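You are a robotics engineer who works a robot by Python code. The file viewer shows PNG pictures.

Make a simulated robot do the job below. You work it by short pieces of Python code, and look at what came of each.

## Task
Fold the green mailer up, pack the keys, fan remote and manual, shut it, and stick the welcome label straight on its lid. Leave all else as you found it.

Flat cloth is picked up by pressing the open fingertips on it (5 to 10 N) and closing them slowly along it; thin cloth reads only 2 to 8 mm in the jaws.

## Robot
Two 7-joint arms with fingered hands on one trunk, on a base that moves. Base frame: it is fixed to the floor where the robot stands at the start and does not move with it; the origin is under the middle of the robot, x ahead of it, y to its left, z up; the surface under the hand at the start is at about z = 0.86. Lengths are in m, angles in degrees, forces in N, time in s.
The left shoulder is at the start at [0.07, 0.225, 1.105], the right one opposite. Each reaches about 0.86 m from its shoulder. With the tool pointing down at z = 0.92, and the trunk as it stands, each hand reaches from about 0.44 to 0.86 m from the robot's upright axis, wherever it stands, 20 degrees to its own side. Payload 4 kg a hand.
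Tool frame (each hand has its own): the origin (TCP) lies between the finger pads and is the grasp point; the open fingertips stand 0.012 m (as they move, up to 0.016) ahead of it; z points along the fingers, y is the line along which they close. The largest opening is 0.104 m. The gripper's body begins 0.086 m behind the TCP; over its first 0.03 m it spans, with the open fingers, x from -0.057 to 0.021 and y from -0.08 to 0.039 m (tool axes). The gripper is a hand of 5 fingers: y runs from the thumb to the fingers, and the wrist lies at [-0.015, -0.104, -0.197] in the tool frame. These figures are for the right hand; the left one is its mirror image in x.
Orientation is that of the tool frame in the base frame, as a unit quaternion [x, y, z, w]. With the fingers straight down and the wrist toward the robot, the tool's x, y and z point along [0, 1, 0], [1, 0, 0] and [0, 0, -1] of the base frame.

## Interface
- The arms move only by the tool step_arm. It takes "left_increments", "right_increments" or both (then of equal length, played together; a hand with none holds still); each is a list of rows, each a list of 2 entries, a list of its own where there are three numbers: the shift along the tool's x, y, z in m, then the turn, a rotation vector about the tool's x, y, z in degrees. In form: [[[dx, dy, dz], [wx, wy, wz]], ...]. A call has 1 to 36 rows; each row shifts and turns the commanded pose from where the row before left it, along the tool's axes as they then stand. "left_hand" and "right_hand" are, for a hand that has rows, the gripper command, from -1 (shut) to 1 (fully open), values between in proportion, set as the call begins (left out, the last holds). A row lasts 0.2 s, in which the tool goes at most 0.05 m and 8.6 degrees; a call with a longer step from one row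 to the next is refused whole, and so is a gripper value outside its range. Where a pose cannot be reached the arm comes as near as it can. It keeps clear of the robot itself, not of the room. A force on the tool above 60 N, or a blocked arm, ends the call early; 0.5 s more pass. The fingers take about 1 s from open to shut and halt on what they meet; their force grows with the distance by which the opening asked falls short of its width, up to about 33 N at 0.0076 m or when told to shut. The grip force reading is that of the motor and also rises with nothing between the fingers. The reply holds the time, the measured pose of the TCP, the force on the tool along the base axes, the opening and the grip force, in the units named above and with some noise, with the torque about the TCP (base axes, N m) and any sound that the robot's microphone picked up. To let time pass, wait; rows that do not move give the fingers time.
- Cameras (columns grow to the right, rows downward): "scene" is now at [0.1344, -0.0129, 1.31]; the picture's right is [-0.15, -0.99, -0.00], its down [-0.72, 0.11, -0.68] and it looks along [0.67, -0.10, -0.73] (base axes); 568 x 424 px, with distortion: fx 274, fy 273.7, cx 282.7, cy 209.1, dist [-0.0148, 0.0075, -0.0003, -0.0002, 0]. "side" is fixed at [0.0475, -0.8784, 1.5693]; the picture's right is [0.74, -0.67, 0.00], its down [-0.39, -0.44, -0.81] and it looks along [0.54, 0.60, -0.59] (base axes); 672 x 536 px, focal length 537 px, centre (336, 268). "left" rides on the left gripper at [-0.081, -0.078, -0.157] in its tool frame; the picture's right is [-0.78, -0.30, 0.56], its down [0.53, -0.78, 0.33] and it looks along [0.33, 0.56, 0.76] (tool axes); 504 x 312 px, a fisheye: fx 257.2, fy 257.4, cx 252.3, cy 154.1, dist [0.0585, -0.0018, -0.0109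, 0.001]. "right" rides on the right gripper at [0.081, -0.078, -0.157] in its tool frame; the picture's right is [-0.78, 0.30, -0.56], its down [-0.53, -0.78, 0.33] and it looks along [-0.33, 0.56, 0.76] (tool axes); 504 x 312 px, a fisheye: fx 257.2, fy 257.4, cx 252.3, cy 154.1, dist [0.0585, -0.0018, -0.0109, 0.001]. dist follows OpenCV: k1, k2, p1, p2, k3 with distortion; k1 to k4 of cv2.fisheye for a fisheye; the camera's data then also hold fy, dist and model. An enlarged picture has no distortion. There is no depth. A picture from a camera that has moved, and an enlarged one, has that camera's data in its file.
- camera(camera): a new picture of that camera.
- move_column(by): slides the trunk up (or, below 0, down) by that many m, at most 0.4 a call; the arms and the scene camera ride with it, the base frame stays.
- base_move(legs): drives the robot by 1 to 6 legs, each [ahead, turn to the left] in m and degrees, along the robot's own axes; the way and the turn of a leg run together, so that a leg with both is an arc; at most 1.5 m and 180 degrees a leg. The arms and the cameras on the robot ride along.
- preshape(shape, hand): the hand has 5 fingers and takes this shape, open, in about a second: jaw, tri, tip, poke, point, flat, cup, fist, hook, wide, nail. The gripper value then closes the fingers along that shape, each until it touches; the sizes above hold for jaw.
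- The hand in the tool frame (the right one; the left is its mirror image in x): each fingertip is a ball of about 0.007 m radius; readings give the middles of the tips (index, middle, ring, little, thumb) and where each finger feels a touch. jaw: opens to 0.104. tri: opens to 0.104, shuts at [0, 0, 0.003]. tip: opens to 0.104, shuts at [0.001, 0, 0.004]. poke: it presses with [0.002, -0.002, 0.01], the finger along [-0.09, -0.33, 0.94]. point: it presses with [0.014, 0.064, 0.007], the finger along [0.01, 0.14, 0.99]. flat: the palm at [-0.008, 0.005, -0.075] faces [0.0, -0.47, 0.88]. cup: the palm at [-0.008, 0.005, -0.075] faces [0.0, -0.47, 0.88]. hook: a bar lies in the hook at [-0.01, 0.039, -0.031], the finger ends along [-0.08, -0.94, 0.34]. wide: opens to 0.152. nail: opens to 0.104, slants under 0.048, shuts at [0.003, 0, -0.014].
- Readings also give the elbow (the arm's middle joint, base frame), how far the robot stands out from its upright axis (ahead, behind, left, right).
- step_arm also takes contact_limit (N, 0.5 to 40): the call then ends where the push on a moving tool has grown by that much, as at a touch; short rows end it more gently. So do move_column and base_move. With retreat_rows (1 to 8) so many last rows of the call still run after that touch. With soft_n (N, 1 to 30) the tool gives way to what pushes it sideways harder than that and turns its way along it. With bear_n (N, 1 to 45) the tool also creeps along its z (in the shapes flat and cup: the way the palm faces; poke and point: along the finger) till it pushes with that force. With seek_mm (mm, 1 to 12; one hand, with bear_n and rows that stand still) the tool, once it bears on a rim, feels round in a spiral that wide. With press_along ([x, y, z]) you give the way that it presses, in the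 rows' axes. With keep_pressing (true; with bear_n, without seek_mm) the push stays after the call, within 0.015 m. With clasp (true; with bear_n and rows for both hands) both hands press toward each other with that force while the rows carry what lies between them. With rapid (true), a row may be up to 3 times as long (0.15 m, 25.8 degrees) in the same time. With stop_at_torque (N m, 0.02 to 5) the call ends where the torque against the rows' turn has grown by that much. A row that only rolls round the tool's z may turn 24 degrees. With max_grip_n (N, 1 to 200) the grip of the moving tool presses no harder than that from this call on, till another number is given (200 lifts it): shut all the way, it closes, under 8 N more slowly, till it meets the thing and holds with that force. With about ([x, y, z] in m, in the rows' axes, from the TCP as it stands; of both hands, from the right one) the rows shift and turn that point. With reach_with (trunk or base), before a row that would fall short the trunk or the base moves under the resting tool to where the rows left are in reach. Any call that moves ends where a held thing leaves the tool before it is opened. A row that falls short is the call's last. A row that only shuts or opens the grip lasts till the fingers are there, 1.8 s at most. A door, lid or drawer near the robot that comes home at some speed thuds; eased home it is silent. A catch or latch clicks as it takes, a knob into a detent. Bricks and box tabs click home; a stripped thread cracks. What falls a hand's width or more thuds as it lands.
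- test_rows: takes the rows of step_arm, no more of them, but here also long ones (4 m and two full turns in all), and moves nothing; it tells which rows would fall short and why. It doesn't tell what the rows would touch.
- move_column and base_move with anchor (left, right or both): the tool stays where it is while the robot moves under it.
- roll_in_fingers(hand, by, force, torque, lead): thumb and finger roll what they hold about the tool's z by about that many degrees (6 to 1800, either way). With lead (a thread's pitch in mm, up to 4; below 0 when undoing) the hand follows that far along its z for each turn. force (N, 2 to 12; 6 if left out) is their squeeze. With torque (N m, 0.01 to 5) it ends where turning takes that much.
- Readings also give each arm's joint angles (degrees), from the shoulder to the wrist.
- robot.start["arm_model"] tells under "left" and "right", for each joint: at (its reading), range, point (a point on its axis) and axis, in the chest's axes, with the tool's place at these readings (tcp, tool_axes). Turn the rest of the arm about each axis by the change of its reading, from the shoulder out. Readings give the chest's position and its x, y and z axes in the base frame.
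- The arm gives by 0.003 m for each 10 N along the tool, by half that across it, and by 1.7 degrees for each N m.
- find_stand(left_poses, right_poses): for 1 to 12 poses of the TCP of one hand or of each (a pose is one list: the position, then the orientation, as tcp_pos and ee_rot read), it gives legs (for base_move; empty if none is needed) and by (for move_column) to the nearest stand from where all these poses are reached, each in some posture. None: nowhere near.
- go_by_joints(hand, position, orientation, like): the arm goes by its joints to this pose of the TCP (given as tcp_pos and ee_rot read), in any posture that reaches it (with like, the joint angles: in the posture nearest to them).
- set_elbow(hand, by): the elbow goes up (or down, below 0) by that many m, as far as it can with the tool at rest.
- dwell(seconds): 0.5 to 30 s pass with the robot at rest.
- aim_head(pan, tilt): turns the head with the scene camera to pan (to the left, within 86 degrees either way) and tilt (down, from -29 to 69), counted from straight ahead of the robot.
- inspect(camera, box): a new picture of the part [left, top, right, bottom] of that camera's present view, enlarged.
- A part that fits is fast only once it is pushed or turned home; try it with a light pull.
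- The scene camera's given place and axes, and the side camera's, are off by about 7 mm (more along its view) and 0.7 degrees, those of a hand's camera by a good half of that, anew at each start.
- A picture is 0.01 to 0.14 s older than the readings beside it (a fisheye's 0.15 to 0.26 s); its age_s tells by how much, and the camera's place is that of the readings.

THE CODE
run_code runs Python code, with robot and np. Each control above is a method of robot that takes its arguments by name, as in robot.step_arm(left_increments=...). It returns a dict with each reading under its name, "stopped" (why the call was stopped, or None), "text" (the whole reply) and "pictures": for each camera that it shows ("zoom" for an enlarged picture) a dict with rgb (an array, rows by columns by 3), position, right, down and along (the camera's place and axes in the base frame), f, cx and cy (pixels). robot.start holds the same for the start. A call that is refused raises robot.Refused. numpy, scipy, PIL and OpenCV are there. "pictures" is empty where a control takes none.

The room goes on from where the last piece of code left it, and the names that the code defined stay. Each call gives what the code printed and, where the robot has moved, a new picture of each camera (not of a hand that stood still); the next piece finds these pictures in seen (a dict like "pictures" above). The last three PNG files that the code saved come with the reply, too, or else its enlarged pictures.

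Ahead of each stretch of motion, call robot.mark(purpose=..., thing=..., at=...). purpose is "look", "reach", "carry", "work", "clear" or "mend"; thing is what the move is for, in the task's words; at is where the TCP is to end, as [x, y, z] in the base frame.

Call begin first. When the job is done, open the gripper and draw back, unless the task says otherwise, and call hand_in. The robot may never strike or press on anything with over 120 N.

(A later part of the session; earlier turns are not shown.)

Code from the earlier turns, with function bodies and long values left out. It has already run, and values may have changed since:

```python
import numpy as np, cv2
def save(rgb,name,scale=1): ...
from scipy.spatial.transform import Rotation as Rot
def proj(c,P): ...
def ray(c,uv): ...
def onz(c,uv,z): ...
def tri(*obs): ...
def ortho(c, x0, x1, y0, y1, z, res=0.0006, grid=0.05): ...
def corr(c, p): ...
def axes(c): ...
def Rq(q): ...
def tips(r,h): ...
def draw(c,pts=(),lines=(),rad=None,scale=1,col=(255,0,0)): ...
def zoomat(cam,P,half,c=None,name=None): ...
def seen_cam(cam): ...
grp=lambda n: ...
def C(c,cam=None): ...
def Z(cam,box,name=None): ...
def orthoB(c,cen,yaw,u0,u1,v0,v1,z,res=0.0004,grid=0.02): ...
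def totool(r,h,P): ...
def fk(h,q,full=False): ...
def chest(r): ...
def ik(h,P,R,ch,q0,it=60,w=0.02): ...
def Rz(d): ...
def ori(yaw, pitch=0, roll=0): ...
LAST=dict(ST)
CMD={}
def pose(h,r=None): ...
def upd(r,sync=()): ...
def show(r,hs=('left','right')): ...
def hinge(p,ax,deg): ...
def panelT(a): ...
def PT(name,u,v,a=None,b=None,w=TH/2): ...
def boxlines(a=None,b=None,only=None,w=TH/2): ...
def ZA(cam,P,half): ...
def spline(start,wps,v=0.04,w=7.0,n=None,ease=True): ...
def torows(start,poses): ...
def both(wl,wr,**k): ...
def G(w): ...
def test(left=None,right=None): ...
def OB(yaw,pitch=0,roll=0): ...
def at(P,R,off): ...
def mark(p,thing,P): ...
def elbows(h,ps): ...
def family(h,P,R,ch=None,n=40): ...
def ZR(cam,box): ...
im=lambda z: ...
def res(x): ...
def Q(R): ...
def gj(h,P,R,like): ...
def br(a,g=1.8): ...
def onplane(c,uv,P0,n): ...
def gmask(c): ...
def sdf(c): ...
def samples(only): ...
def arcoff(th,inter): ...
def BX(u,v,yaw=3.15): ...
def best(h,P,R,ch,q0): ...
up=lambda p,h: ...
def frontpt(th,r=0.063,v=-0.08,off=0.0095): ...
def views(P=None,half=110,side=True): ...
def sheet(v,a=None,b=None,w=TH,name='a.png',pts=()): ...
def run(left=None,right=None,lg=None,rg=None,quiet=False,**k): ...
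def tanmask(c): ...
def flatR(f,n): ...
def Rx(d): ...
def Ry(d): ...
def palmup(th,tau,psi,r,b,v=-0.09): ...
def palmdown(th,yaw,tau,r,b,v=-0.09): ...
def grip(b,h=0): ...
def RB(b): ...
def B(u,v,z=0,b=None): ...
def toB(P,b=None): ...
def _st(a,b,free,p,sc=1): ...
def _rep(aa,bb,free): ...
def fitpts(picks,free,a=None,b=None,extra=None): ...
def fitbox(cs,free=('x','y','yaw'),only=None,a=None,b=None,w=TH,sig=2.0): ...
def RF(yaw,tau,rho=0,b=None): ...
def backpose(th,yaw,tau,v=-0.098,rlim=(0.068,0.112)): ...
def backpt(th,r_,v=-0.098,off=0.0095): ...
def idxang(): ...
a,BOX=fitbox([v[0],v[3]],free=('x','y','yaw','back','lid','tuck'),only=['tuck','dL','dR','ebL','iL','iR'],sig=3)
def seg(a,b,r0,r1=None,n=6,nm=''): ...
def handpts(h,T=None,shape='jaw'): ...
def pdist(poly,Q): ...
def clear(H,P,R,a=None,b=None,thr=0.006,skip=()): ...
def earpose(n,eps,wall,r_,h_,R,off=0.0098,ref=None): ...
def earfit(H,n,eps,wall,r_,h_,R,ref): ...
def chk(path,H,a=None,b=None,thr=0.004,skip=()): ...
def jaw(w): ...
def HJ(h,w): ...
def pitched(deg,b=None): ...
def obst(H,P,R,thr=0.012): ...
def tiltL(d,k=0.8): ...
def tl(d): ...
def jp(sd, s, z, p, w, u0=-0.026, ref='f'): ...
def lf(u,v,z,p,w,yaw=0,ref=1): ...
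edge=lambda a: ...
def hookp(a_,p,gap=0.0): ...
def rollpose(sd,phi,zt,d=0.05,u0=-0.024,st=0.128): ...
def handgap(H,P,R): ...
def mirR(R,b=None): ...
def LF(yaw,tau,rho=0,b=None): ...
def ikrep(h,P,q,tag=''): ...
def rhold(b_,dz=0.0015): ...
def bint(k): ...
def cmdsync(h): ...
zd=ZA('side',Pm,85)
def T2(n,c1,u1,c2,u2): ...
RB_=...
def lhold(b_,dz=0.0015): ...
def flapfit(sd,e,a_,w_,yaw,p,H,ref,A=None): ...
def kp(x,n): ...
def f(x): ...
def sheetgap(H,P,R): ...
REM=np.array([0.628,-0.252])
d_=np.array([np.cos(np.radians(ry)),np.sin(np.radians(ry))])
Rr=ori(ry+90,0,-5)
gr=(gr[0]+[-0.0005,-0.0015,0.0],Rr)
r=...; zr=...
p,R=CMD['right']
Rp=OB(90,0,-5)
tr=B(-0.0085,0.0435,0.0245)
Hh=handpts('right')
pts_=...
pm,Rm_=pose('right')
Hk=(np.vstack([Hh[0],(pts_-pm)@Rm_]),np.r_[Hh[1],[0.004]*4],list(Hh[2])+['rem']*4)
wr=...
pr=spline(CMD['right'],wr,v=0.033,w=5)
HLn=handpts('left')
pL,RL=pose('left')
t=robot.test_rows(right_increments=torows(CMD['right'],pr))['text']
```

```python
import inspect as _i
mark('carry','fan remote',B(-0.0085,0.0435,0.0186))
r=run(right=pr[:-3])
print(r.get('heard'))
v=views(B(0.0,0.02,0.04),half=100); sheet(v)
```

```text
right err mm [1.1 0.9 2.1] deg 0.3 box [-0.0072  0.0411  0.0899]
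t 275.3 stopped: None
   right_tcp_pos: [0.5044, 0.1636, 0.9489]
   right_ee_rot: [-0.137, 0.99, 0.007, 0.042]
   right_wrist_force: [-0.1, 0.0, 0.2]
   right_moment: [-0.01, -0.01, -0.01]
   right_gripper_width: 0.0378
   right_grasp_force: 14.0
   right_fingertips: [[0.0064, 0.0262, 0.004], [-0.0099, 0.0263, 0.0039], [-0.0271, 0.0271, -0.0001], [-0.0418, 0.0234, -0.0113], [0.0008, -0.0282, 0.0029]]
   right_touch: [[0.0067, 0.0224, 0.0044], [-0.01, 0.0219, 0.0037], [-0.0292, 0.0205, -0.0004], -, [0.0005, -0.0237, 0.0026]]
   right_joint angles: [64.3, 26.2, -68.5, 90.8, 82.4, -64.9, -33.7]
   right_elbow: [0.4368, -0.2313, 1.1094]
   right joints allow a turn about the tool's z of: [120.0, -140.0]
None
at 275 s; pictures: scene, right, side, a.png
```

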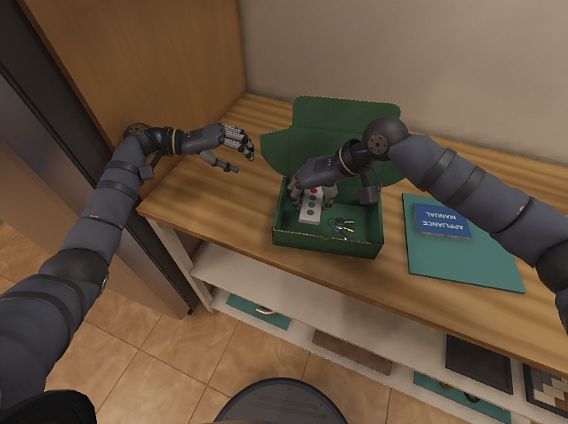

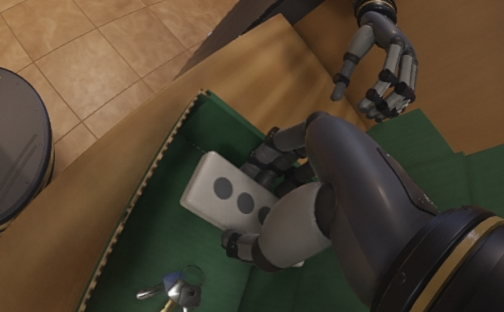

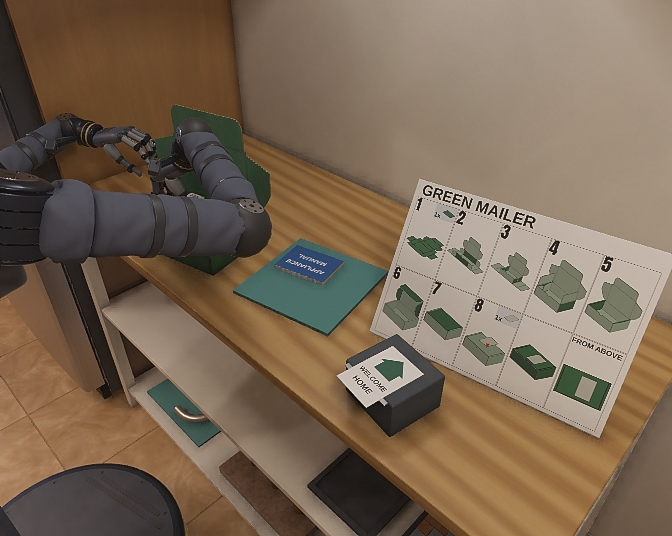

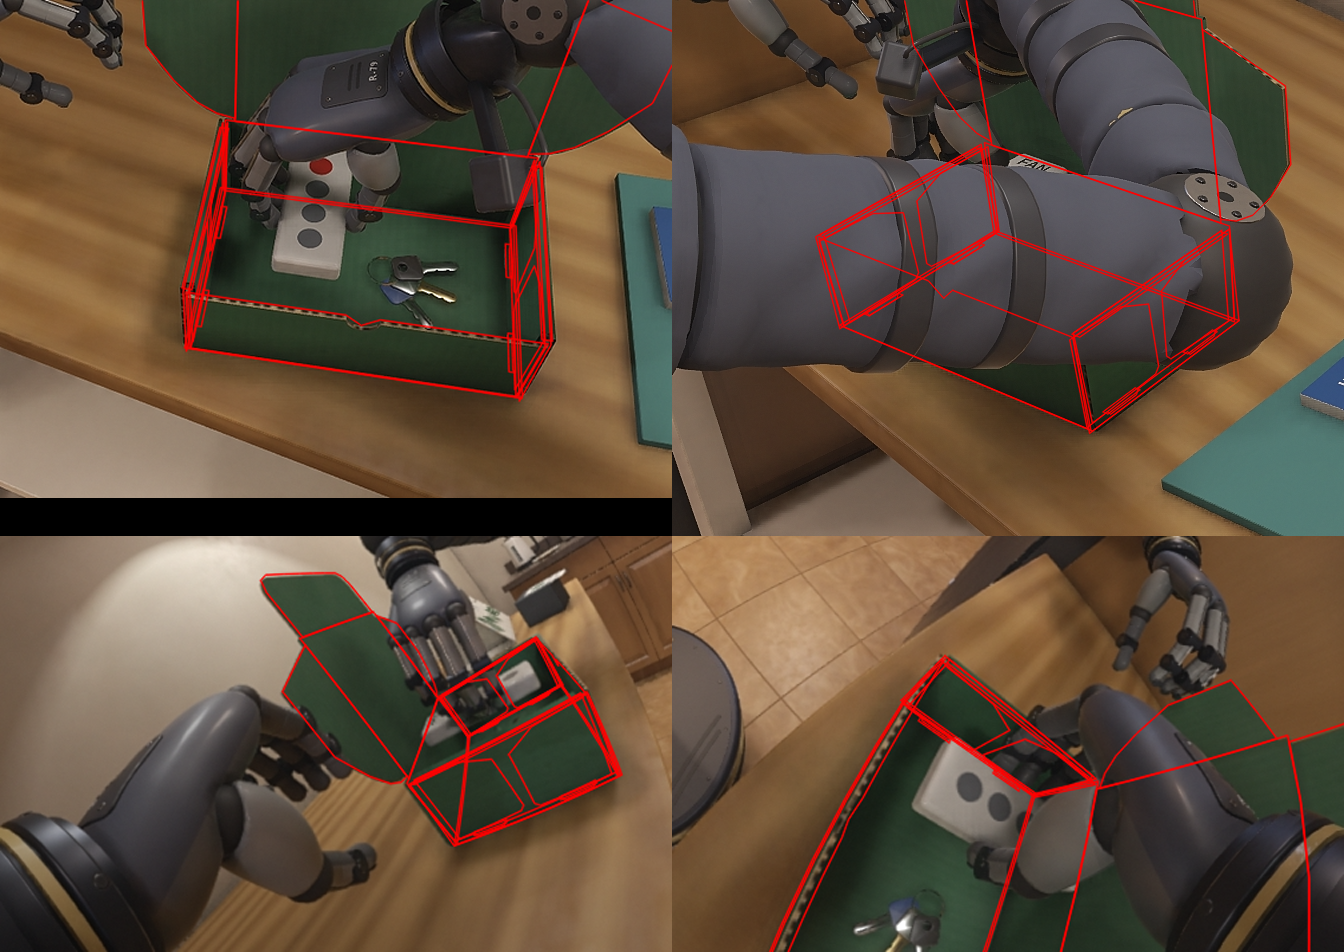

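```python
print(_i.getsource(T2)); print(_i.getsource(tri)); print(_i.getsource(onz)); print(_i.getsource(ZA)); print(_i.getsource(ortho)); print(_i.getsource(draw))
p,R=pose('right')
ztop=p[2]-0.0156+0.018
for uv in [(184,198),(208,152)]:
    try: print(np.round(toB(onz(v[2],uv,ztop)),4))
    except Exception as e: print(e)
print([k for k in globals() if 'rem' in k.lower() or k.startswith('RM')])
```

```text
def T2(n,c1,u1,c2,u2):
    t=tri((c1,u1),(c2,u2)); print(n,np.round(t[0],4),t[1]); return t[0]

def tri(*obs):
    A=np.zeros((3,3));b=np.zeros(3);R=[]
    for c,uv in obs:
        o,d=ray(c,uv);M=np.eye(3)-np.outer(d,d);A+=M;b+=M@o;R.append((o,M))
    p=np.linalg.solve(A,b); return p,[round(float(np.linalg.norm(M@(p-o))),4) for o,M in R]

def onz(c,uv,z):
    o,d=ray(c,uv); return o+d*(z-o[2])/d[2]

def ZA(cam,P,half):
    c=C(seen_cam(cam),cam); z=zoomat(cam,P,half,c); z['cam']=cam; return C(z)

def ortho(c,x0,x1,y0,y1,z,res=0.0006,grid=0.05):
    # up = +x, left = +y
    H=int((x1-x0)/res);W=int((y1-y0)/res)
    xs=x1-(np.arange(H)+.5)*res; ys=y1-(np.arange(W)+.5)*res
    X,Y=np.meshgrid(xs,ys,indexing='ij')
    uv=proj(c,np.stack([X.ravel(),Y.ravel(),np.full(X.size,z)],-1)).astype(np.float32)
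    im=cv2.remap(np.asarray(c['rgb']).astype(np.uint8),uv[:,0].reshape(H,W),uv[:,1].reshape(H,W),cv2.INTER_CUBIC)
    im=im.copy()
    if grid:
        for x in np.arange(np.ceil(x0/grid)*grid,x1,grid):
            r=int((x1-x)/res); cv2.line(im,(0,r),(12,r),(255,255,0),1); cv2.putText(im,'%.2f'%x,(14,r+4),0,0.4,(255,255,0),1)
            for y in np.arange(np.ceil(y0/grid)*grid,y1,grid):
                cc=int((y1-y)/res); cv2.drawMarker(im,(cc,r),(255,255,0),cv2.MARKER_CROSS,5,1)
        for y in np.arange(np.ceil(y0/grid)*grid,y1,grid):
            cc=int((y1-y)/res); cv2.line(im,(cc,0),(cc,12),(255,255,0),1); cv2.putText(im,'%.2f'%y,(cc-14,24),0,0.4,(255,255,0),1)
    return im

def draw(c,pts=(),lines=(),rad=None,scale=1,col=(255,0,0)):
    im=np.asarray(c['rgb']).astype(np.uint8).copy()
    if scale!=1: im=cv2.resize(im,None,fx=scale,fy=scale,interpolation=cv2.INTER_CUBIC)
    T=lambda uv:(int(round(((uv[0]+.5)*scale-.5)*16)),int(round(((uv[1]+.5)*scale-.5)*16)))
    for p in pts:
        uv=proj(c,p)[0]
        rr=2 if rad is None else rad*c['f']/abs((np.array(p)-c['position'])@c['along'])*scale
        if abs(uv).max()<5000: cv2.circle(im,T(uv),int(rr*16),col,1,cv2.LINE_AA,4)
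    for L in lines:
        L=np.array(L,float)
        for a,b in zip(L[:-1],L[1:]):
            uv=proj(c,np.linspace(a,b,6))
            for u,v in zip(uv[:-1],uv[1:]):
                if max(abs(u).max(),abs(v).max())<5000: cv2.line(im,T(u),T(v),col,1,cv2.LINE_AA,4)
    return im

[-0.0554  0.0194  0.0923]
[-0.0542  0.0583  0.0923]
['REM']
at 275 s; pictures: none, as the robot has not moved
```

```python
print(REM)
r=run(right=pr[-3:],quiet=True); print(LAST['right_wrist_force'], np.round(toB(pose('right')[0]),4))
if not r['stopped'] and np.linalg.norm(LAST['right_wrist_force'])<2:
    p,R=CMD['right']
    r=run(right=[(p+[0,0,-0.003*k],R) for k in (1,2,3)],contact_limit=2.0)
v=views(B(0.0,0.02,0.04),half=100); sheet(v)
```

```text
[ 0.628 -0.252]
[-0.1, 0.7, -0.2] [-0.0087  0.0438  0.0248]
right err mm [0.2 0.7 2.7] deg 0.4 box [-0.0082  0.0441  0.0182]
t 277.6 stopped: stopped in row 3 (right hand): the force on the tool changed by as much as was asked; the commanded pose now lies on the row's line, as far along as the tool got
   right_tcp_pos: [0.5027, 0.1662, 0.8772]
   right_ee_rot: [-0.138, 0.989, 0.008, 0.041]
   right_wrist_force: [0.2, -0.3, 1.1]
   right_moment: [0.04, 0.04, 0.02]
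   right_gripper_width: 0.0373
   right_grasp_force: 14.3
   right_fingertips: [[0.0063, 0.0259, 0.0034], [-0.0099, 0.0263, 0.0039], [-0.0274, 0.0258, 0.0018], [-0.0418, 0.0234, -0.0113], [0.0002, -0.0279, 0.0029]]
   right_touch: [[0.0062, 0.0222, 0.0046], [-0.0098, 0.0214, 0.0046], [-0.027, 0.0208, 0.0018], -, [0.0005, -0.0237, 0.0038]]
   right_joint angles: [57.8, 24.6, -70.5, 85.8, 79.1, -59.0, -39.1]
   right_elbow: [0.423, -0.2282, 1.0722]
   right joints allow a turn about the tool's z of: [140.0, -140.0]
   stopped in row 3 (right hand): the force on the tool changed by as much as was asked; the commanded pose now lies on the row's line, as far along as the tool got
at 278 s; pictures: scene, right, side, a.png
```

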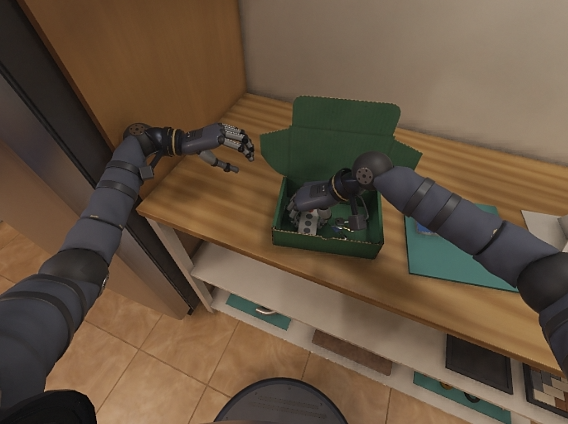

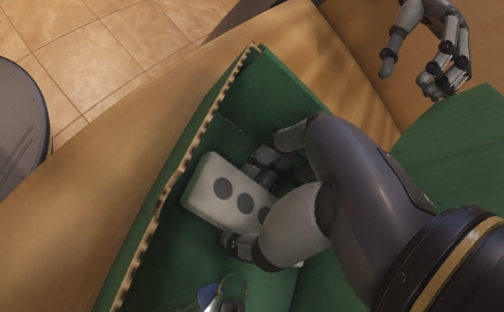

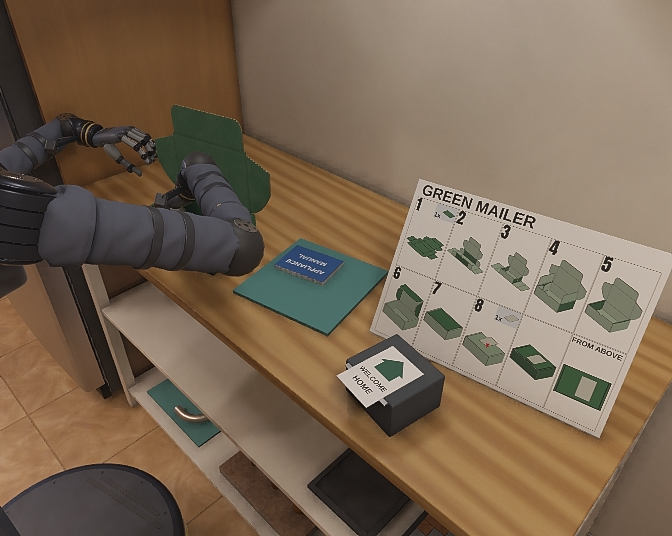

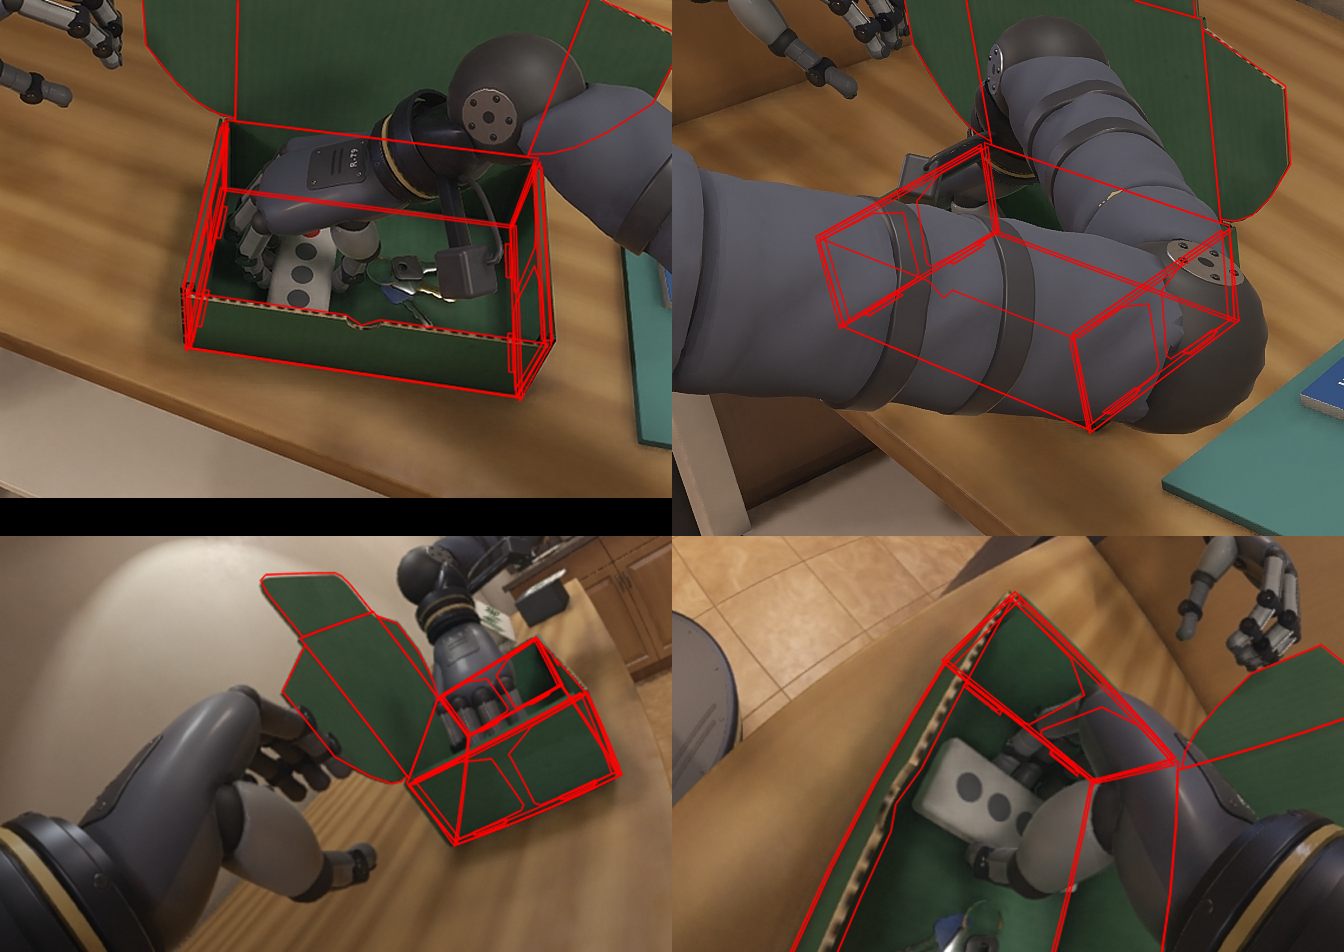

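```python
MAN=np.array([[0.6818,-0.0582],[0.5957,-0.0849],[0.6325,-0.2034],[0.7181,-0.1772]]); mc=MAN.mean(0)
Rm=ori(17.1,0,0)
gm=at([mc[0],mc[1],0.8808],Rm,[-0.003,0,0])[0]
print(gm, toB(gm))
p,R=CMD['right']
H5=HJ('right',0.052); Ho=HJ('right',0.104)
up=[(p+RB(BOX)@np.array([0,-0.001,0.03]),R),(p+RB(BOX)@np.array([-0.002,-0.003,0.065]),R)]
wps=[(B(-0.012,0.02,0.112),OB(86,0,-4)),(B(-0.012,-0.09,0.122),OB(55,0,0)),(B(0.015,-0.22,0.112),OB(18,0,0)),(gm+[0,0,0.04],Rm)]
pm=spline((p,R),up+wps,v=0.04,w=7.5)
print(len(pm)); chk(pm[:4],H5,thr=0.004); print('--'); chk(pm[4:],Ho,thr=0.01)
for q in pm: print(np.round(toB(q[0]),3), sheetgap(Ho,*q))
print(robot.test_rows(right_increments=torows((p,R),pm+[(gm,Rm)]))['text'][:600])
```

```text
[ 0.65614288 -0.12805762  0.8808    ] [ 0.05803277 -0.28111366  0.0218    ]
17
0 [-0.008  0.044  0.031] {'iL': ('mid', 3.3)}
--
5 [-0.008 -0.132  0.121] {'dR': ('lit', 9.7)}
6 [-0.004 -0.156  0.119] {'dR': ('lit', 5.4)}
7 [ 0.002 -0.18   0.117] {'dR': ('ring', 6.2)}
8 [ 0.009 -0.204  0.114] {'dR': ('mid', 7.9)}
[-0.008  0.044  0.031] ('wrist', np.float64(400.8))
[-0.009  0.043  0.061] ('wrist', np.float64(403.0))
[-0.011  0.035  0.097] ('wrist', np.float64(401.4))
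[-0.012  0.011  0.114] ('wrist', np.float64(382.9))
[-0.013 -0.012  0.118] ('wrist', np.float64(364.5))
[-0.014 -0.036  0.12 ] ('wrist', np.float64(346.8))
[-0.014 -0.061  0.121] ('wrist', np.float64(329.9))
[-0.012 -0.085  0.122] ('wrist', np.float64(314.3))
[-0.01  -0.108  0.122] ('wrist', np.float64(301.5))
[-0.008 -0.132  0.121] ('wrist', np.float64(289.9))
[-0.004 -0.156  0.119] ('wrist', np.float64(278.7))
[ 0.002 -0.18   0.117] ('wrist', np.float64(264.9))
[ 0.009 -0.204  0.114] ('palm', np.float64(246.5))
[ 0.018 -0.227  0.11 ] ('palm', np.float64(223.8))
[ 0.034 -0.252  0.092] ('palm', np.float64(197.6))
[ 0.051 -0.272  0.071] ('palm', np.float64(176.0))
[ 0.058 -0.281  0.062] ('palm', np.float64(167.7))
every row is in reach
right fingertips at the last pose, as now bent (base frame): [[0.679, -0.115, 0.879], [0.684, -0.131, 0.879], [0.689, -0.147, 0.882], [0.691, -0.162, 0.895], [0.628, -0.137, 0.88]]
at 278 s; pictures: scene, side
```

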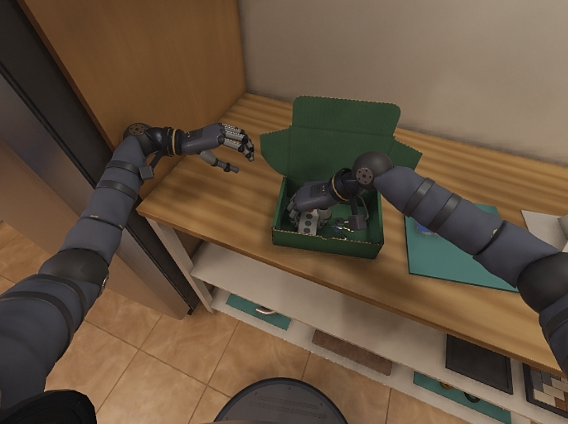

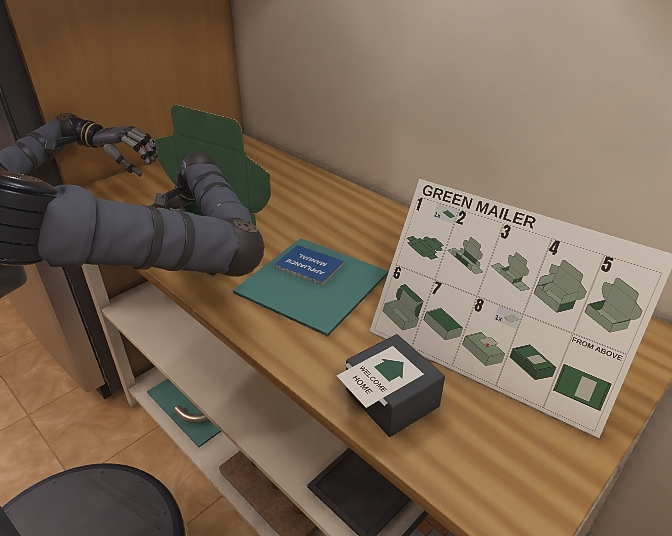

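```python
wps=[(B(-0.014,0.02,0.112),OB(86,0,-4)),(B(-0.022,-0.09,0.122),OB(55,0,0)),(B(0.003,-0.22,0.112),OB(18,0,0)),(gm+[0,0,0.035],Rm)]
pm=spline((p,R),up+wps,v=0.04,w=7.5); chk(pm[4:],Ho,thr=0.01)
mark('clear','fan remote',pm[3][0])
r=run(right=[(p,R)],rg=G(0.052),quiet=True); print(LAST['right_gripper_width'],LAST['right_wrist_force'])
r=run(right=pm[:4],quiet=True); print(LAST['right_wrist_force'])
mark('reach','manual',gm)
r=run(right=pm[4:],rg=1.0)
v=views(np.r_[mc,0.878],half=70)
tp=[gm+Rm@t for t in jaw(0.104)]
ims=[draw(c,tp,lines=[[np.r_[m,0.878] for m in list(MAN)+[MAN[0]]]],rad=.007,scale=s) for c,s in ((v[2],2),(v[0],1))]
save(ims[0],'a.png'); save(ims[1],'b.png')
```

```text
0.0516 [-0.2, 0.7, 0.0]
[0.1, 0.2, 0.5]
right err mm [ 2.  -1.   2.1] deg 0.5 box [ 0.0596 -0.2827  0.0589]
t 283.3 stopped: None
   right_tcp_pos: [0.6581, -0.1291, 0.9179]
   right_ee_rot: [0.592, 0.806, -0.002, 0.003]
   right_wrist_force: [-0.5, 0.0, 1.3]
   right_moment: [-0.06, -0.02, 0.0]
   right_gripper_width: 0.0954
   right_grasp_force: 0.0
   right_fingertips: [[0.0054, 0.0596, 0.0031], [-0.0111, 0.0587, 0.0044], [-0.0272, 0.0583, 0.0004], [-0.0431, 0.0573, -0.019], [0.0002, -0.0586, 0.0017]]
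   right_joint angles: [51.2, 59.3, -59.2, 99.9, 47.0, -60.6, 42.0]
   right_elbow: [0.3602, -0.4121, 1.1241]
   right joints allow a turn about the tool's z of: [150.0, -150.0]
at 284 s; pictures: scene, right, side, a.png, b.png
```

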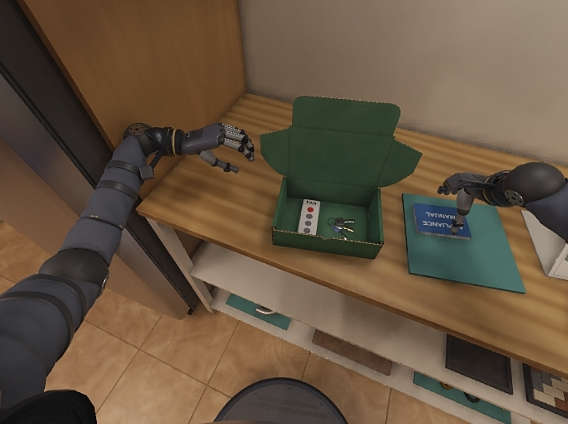

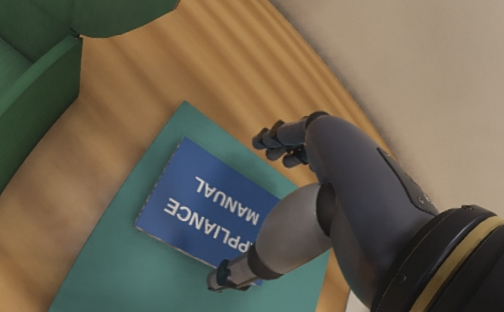

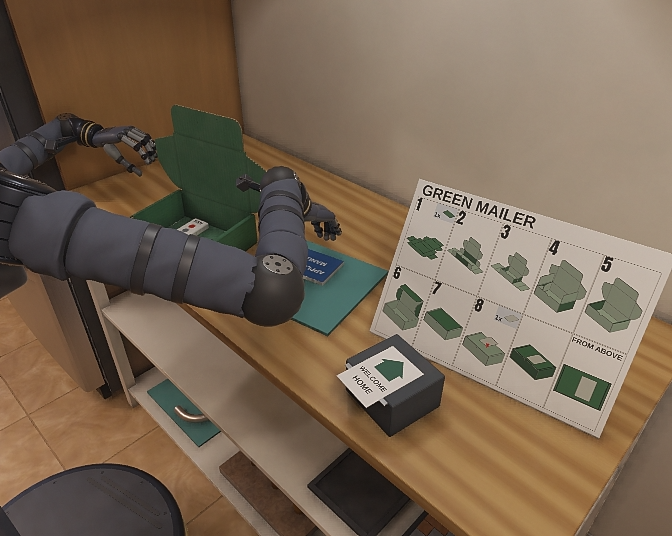

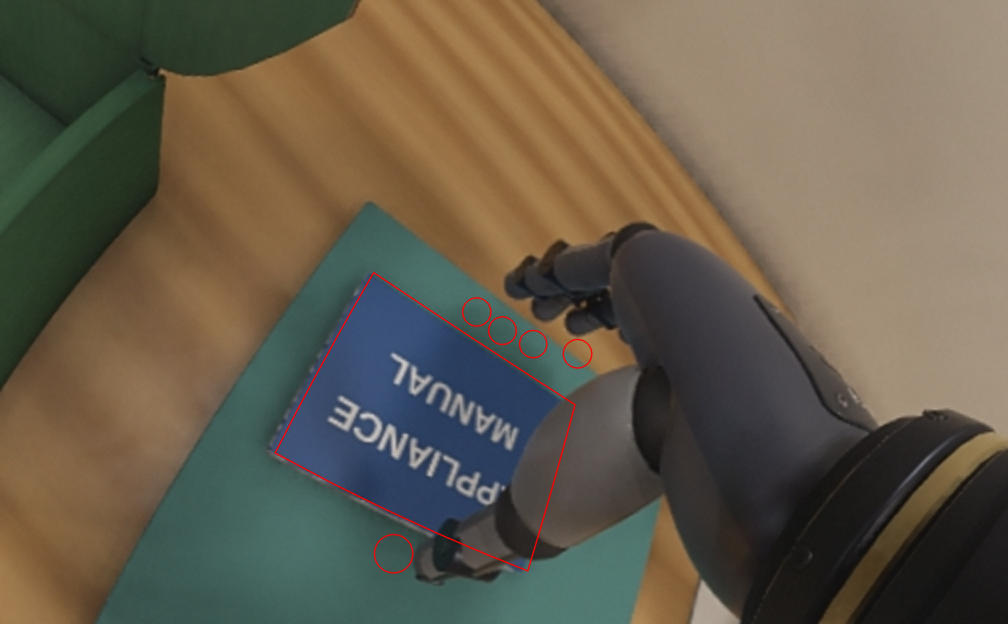

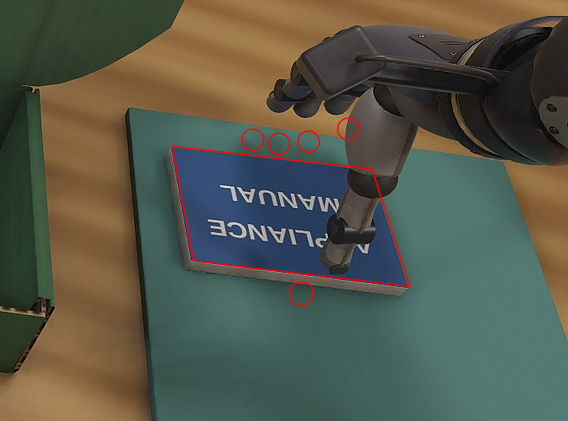

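```python
r=run(right=[(gm+[0,0,0.02],Rm),(gm+[0,0,0.008],Rm),(gm+[0,0,0.004],Rm)],quiet=True); print(LAST['right_wrist_force'],pose('right')[0])
r=run(right=[(gm+[0,0,0.001],Rm),(gm+[0,0,-0.001],Rm),(gm+[0,0,-0.002],Rm)],contact_limit=1.5)
```

```text
[0.0, -0.4, 0.2] [ 0.656  -0.1272  0.8844]
right err mm [-2.  -0.4  1.1] deg 0.2 box [ 0.0559 -0.281   0.0209]
t 288.1 stopped: stopped in row 3 (right hand): the force on the tool changed by as much as was asked; the commanded pose now lies on the row's line, as far along as the tool got
   right_tcp_pos: [0.6541, -0.1285, 0.8799]
   right_ee_rot: [0.595, 0.804, 0.001, -0.001]
   right_wrist_force: [-0.4, 0.5, 1.0]
   right_moment: [0.0, -0.05, -0.01]
   right_gripper_width: 0.0954
   right_grasp_force: 0.0
   right_fingertips: [[0.0054, 0.0596, 0.0031], [-0.0111, 0.0587, 0.0044], [-0.0272, 0.0583, 0.0004], [-0.0431, 0.0573, -0.019], [0.0002, -0.0586, 0.0017]]
   right_touch: [-, [-0.0092, 0.062, 0.0121], -, -, -]
   right_joint angles: [47.3, 57.9, -59.9, 97.7, 43.3, -56.4, 43.9]
   right_elbow: [0.3588, -0.4072, 1.1133]
   right joints allow a turn about the tool's z of: [170.0, -140.0]
   stopped in row 3 (right hand): the force on the tool changed by as much as was asked; the commanded pose now lies on the row's line, as far along as the tool got
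at 288 s; pictures: scene, right, side
```

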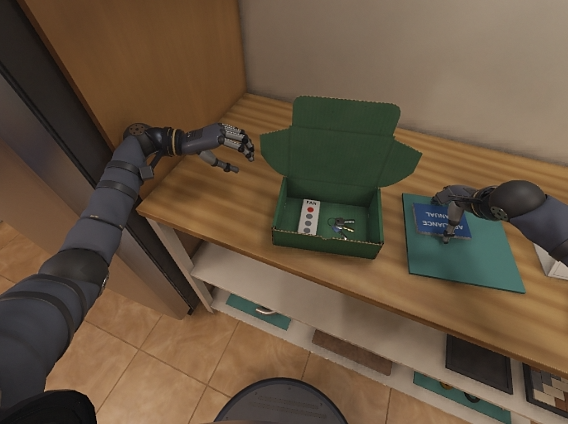

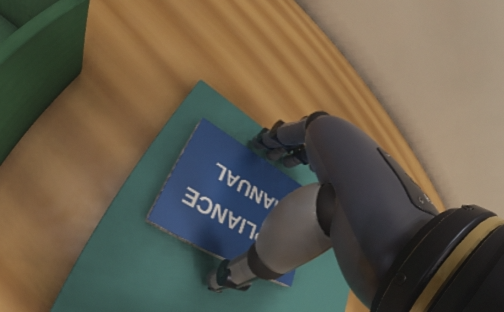

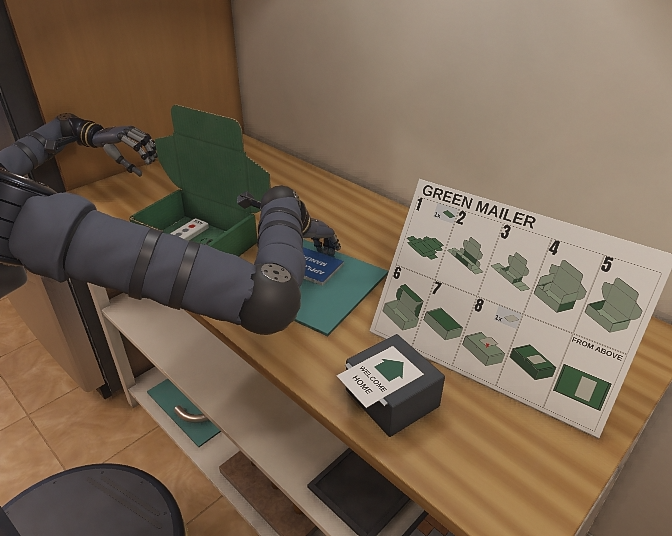

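```python
Rm2=ori(17.1,1.3,0); g2=np.array([0.6552,-0.1283,0.8786])
r=run(right=[(g2,Rm2),(g2,Rm2),(g2,Rm2)],rg=G(0.07),max_grip_n=14)
save(draw(C(seen_cam('right'),'right'),scale=2),'a.png')
```

```text
right err mm [-0.5  1.   2.1] deg 0.1 box [ 0.0569 -0.28    0.0217]
t 291.1 stopped: None
   right_tcp_pos: [0.6547, -0.1273, 0.8807]
   right_ee_rot: [0.595, 0.804, 0.009, 0.006]
   right_wrist_force: [-0.4, -0.2, 1.9]
   right_mean force: [-0.17, -0.3, 0.82]
   right_moment: [-0.07, 0.1, -0.02]
   right_gripper_width: 0.087
   right_grasp_force: 14.1
   right_fingertips: [[0.0062, 0.0508, 0.0042], [-0.0112, 0.0517, 0.0041], [-0.0286, 0.0498, -0.0005], [-0.0434, 0.0463, -0.0144], [0.0016, -0.0493, 0.0033]]
   right_touch: [[0.0065, 0.0464, 0.003], [-0.0112, 0.0465, 0.0043], [-0.027, 0.0454, 0.0023], -, [0.0007, -0.045, 0.0025]]
   right_joint angles: [46.7, 58.2, -59.8, 98.4, 41.6, -55.6, 45.1]
   right_elbow: [0.3525, -0.4103, 1.1095]
   right joints allow a turn about the tool's z of: [160.0, -150.0]
at 291 s; pictures: scene, right, side, a.png
```

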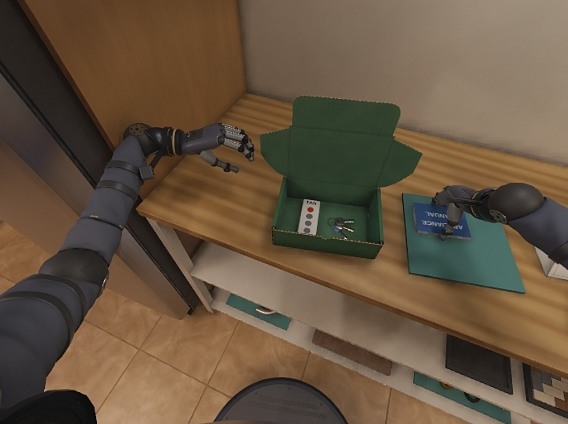

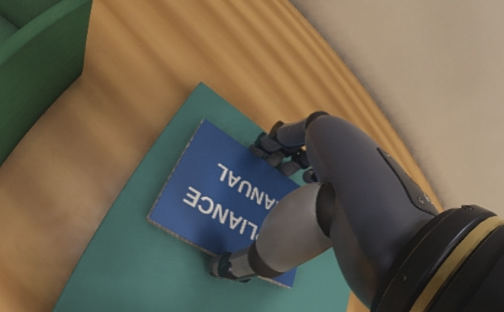

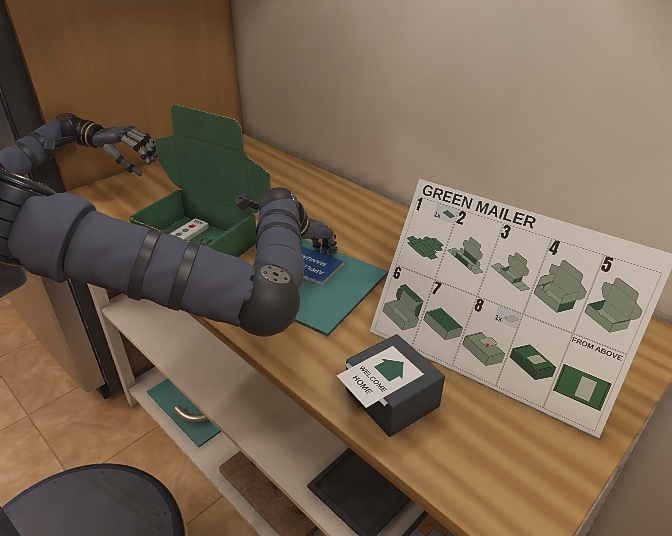

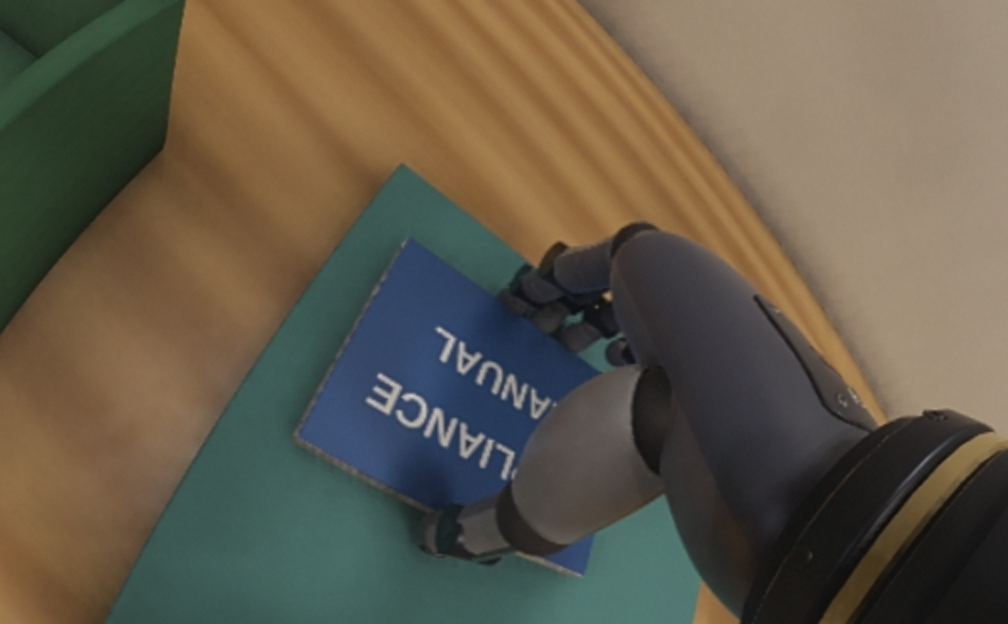

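```python
c=C(seen_cam('right'),'right'); p,R=pose('right')
cs=[onz(c,np.array(uv)/2,0.878) for uv in [(408,238),(298,436),(584,573)]]
for q in cs: print(np.round(R.T@(q-p),4))
ctr=(cs[0]+cs[2])/2; MOFF=R.T@(ctr-p); print('centre in tool',np.round(MOFF,4))
Hm=handpts('right',np.array(LAST['right_fingertips']),'jaw')
# add manual outline to the hand model
ex=np.array([[MOFF[0]+sx*0.060,MOFF[1]+sy*0.043,0.008] for sx in np.linspace(-1,1,7) for sy in np.linspace(-1,1,5)])
HM=(np.vstack([Hm[0],ex]),np.r_[Hm[1],np.full(len(ex),0.004)],list(Hm[2])+['man']*len(ex))
Rq=OB(90,1.3,0)
tm=B(-0.003,-0.039,0.034)
wps=[(p+[0,0,0.012],R),(p+RB(BOX)@np.array([-0.012,0.003,0.05]),R),(B(0.0,-0.235,0.112),OB(22,1.3)),(B(-0.018,-0.135,0.122),OB(62,1.3)),(B(-0.008,-0.055,0.116),OB(88,1.3)),(B(-0.003,-0.040,0.09),Rq),(tm,Rq)]
pq=spline(CMD['right'],wps,v=0.032,w=6.5); print(len(pq)); chk(pq,HM,thr=0.009)
print(clear(HJ('right',0.098),B(-0.003,-0.039,0.018),Rq,thr=0.01))
print(robot.test_rows(right_increments=torows(CMD['right'],pq))['text'][:200])
```

```text
[0.0594 0.0451 0.0037]
[ 0.0609 -0.0438  0.0018]
[-0.0636 -0.0454  0.0017]
centre in tool [-0.0021 -0.0001  0.0027]
22
{'base': ('th', 3.6), 'iR': ('th', 6.6), 'table': ('th', 6.6)}
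every row is in reach
right fingertips at the last pose, as now bent (base frame): [[0.511, 0.136, 0.892], [0.527, 0.142, 0.892], [0.544, 0.145, 0.895], [0.56, 0.145, 0.909], [0.543, 0.042, 0.89]]
at 291 s; pictures: scene, side
```

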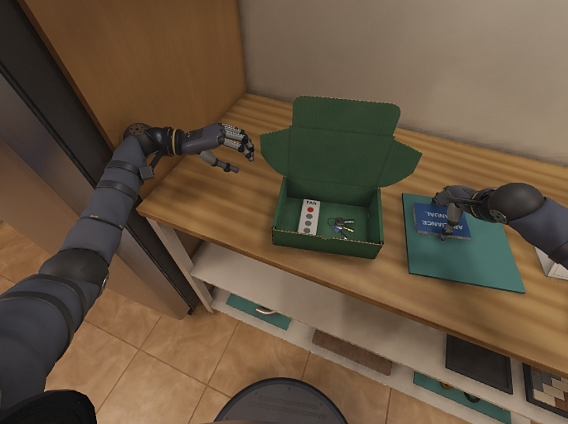

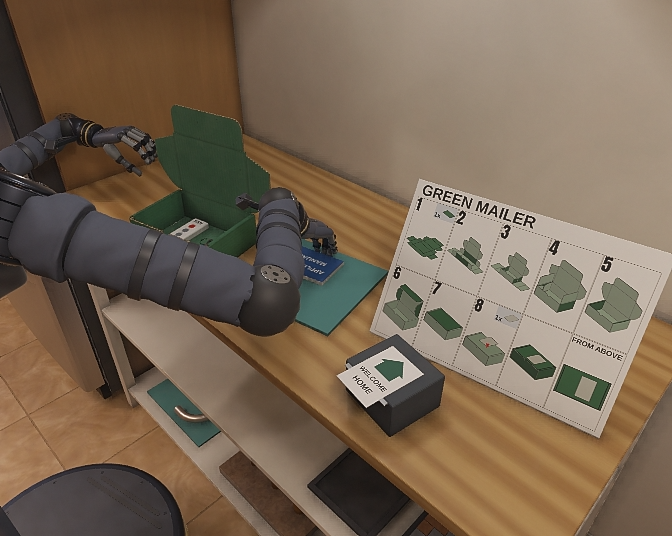

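```python
mark('carry','manual',B(-0.003,-0.039,0.022))
zs=[toB(q[0])[2] for q in pq]; print(np.round(zs,3))
k=next(i for i in range(len(pq)-1,0,-1) if zs[i]>0.088)+1
r=run(right=pq[:k]); print(k, r.get('heard'))
v=views(B(0.0,-0.02,0.04),half=100); sheet(v)
```

```text
[0.029 0.054 0.076 0.091 0.102 0.11  0.113 0.116 0.118 0.119 0.121 0.122
 0.122 0.122 0.122 0.12  0.119 0.116 0.095 0.068 0.045 0.034]
Traceback (most recent call last):
  File "code159", line 4, in <module>
    r=run(right=pq[:k]); print(k, r.get('heard'))
  File "code47", line 10, in run
    CMD[h]=ps[-1]; p,R=pose(h); e=p-ps[-1][0]; ea=np.degrees(Rot.from_matrix(R@ps[-1][1].T).magnitude())
                       ~~~~^^^
  File "code12", line 7, in pose
    r=r or LAST; return np.array(r[h+'_tcp_pos'],float),Rq(r[h+'_ee_rot'])
                                                        ~~^^^^^^^^^^^^^^^^
TypeError: 'numpy.ndarray' object is not callable
at 295 s; pictures: scene, right, side
```

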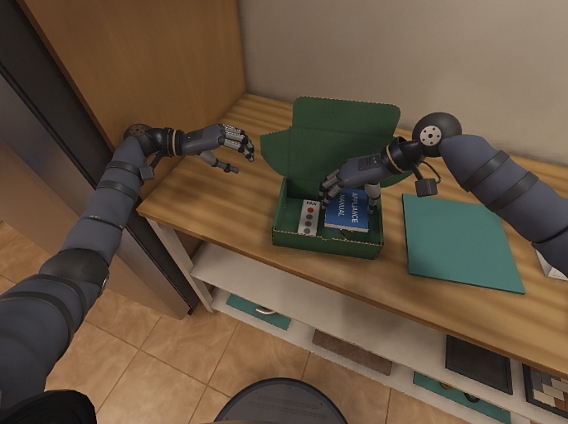

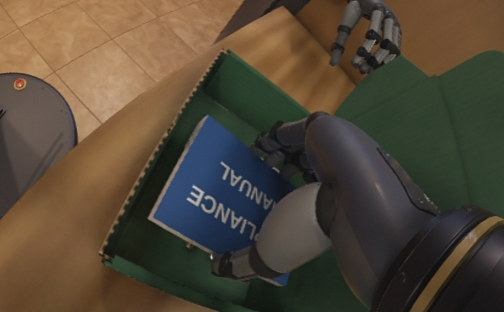

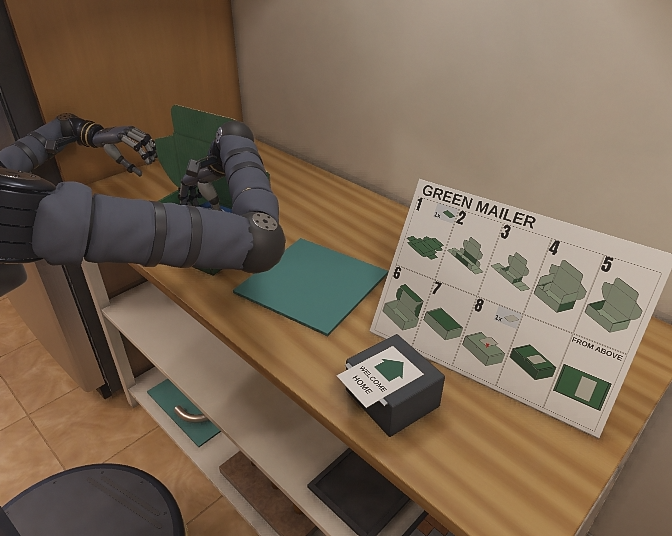

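```python
RMAN=Rq.copy(); Rq=lambda q:Rot.from_quat(q).as_matrix()
print(LAST['right_wrist_force'],LAST['right_gripper_width'],np.round(toB(pose('right')[0]),4),np.round(toB(CMD['right'][0]),4))
k=19
r=run(right=pq[k:],quiet=True); print(LAST['right_wrist_force'],np.round(toB(pose('right')[0]),4))
if not r['stopped'] and np.linalg.norm(LAST['right_wrist_force'])<2:
    p,R=CMD['right']
    r=run(right=[(p+[0,0,-0.004*j],R) for j in (1,2,3,4,4.6)],contact_limit=2.0)
v=views(B(0.0,-0.02,0.04),half=100); sheet(v)
```

```text
[0.4, 0.6, -1.5] 0.0857 [-0.003  -0.0407  0.0951] [-0.0033 -0.0409  0.0951]
[-0.1, -0.1, -1.0] [-0.0018 -0.0384  0.0359]
right err mm [ 0.4  1.8 10.3] deg 0.3 box [-0.0021 -0.0374  0.0259]
t 297.9 stopped: stopped in row 5 (right hand): the force on the tool changed by as much as was asked; the commanded pose now lies on the row's line, as far along as the tool got
   right_tcp_pos: [0.531, 0.0896, 0.8849]
   right_ee_rot: [-0.14, 0.99, 0.011, -0.004]
   right_wrist_force: [0.5, -0.4, 0.4]
   right_moment: [0.0, 0.0, 0.01]
   right_gripper_width: 0.0864
   right_grasp_force: 14.3
   right_fingertips: [[0.0062, 0.0508, 0.0042], [-0.0112, 0.0517, 0.0041], [-0.027, 0.0465, 0.0001], [-0.0434, 0.0471, -0.0132], [0.0002, -0.0484, 0.0037]]
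   right_touch: [[0.0053, 0.0471, 0.0036], [-0.0107, 0.0459, 0.005], [-0.0261, 0.0461, 0.006], -, [0.0001, -0.043, 0.0025]]
   right_joint angles: [56.0, 33.1, -64.8, 84.3, 90.2, -65.3, -49.9]
   right_elbow: [0.4169, -0.278, 1.0789]
   right joints allow a turn about the tool's z of: [200.0, -130.0]
   stopped in row 5 (right hand): the force on the tool changed by as much as was asked; the commanded pose now lies on the row's line, as far along as the tool got
at 298 s; pictures: scene, right, side, a.png
```

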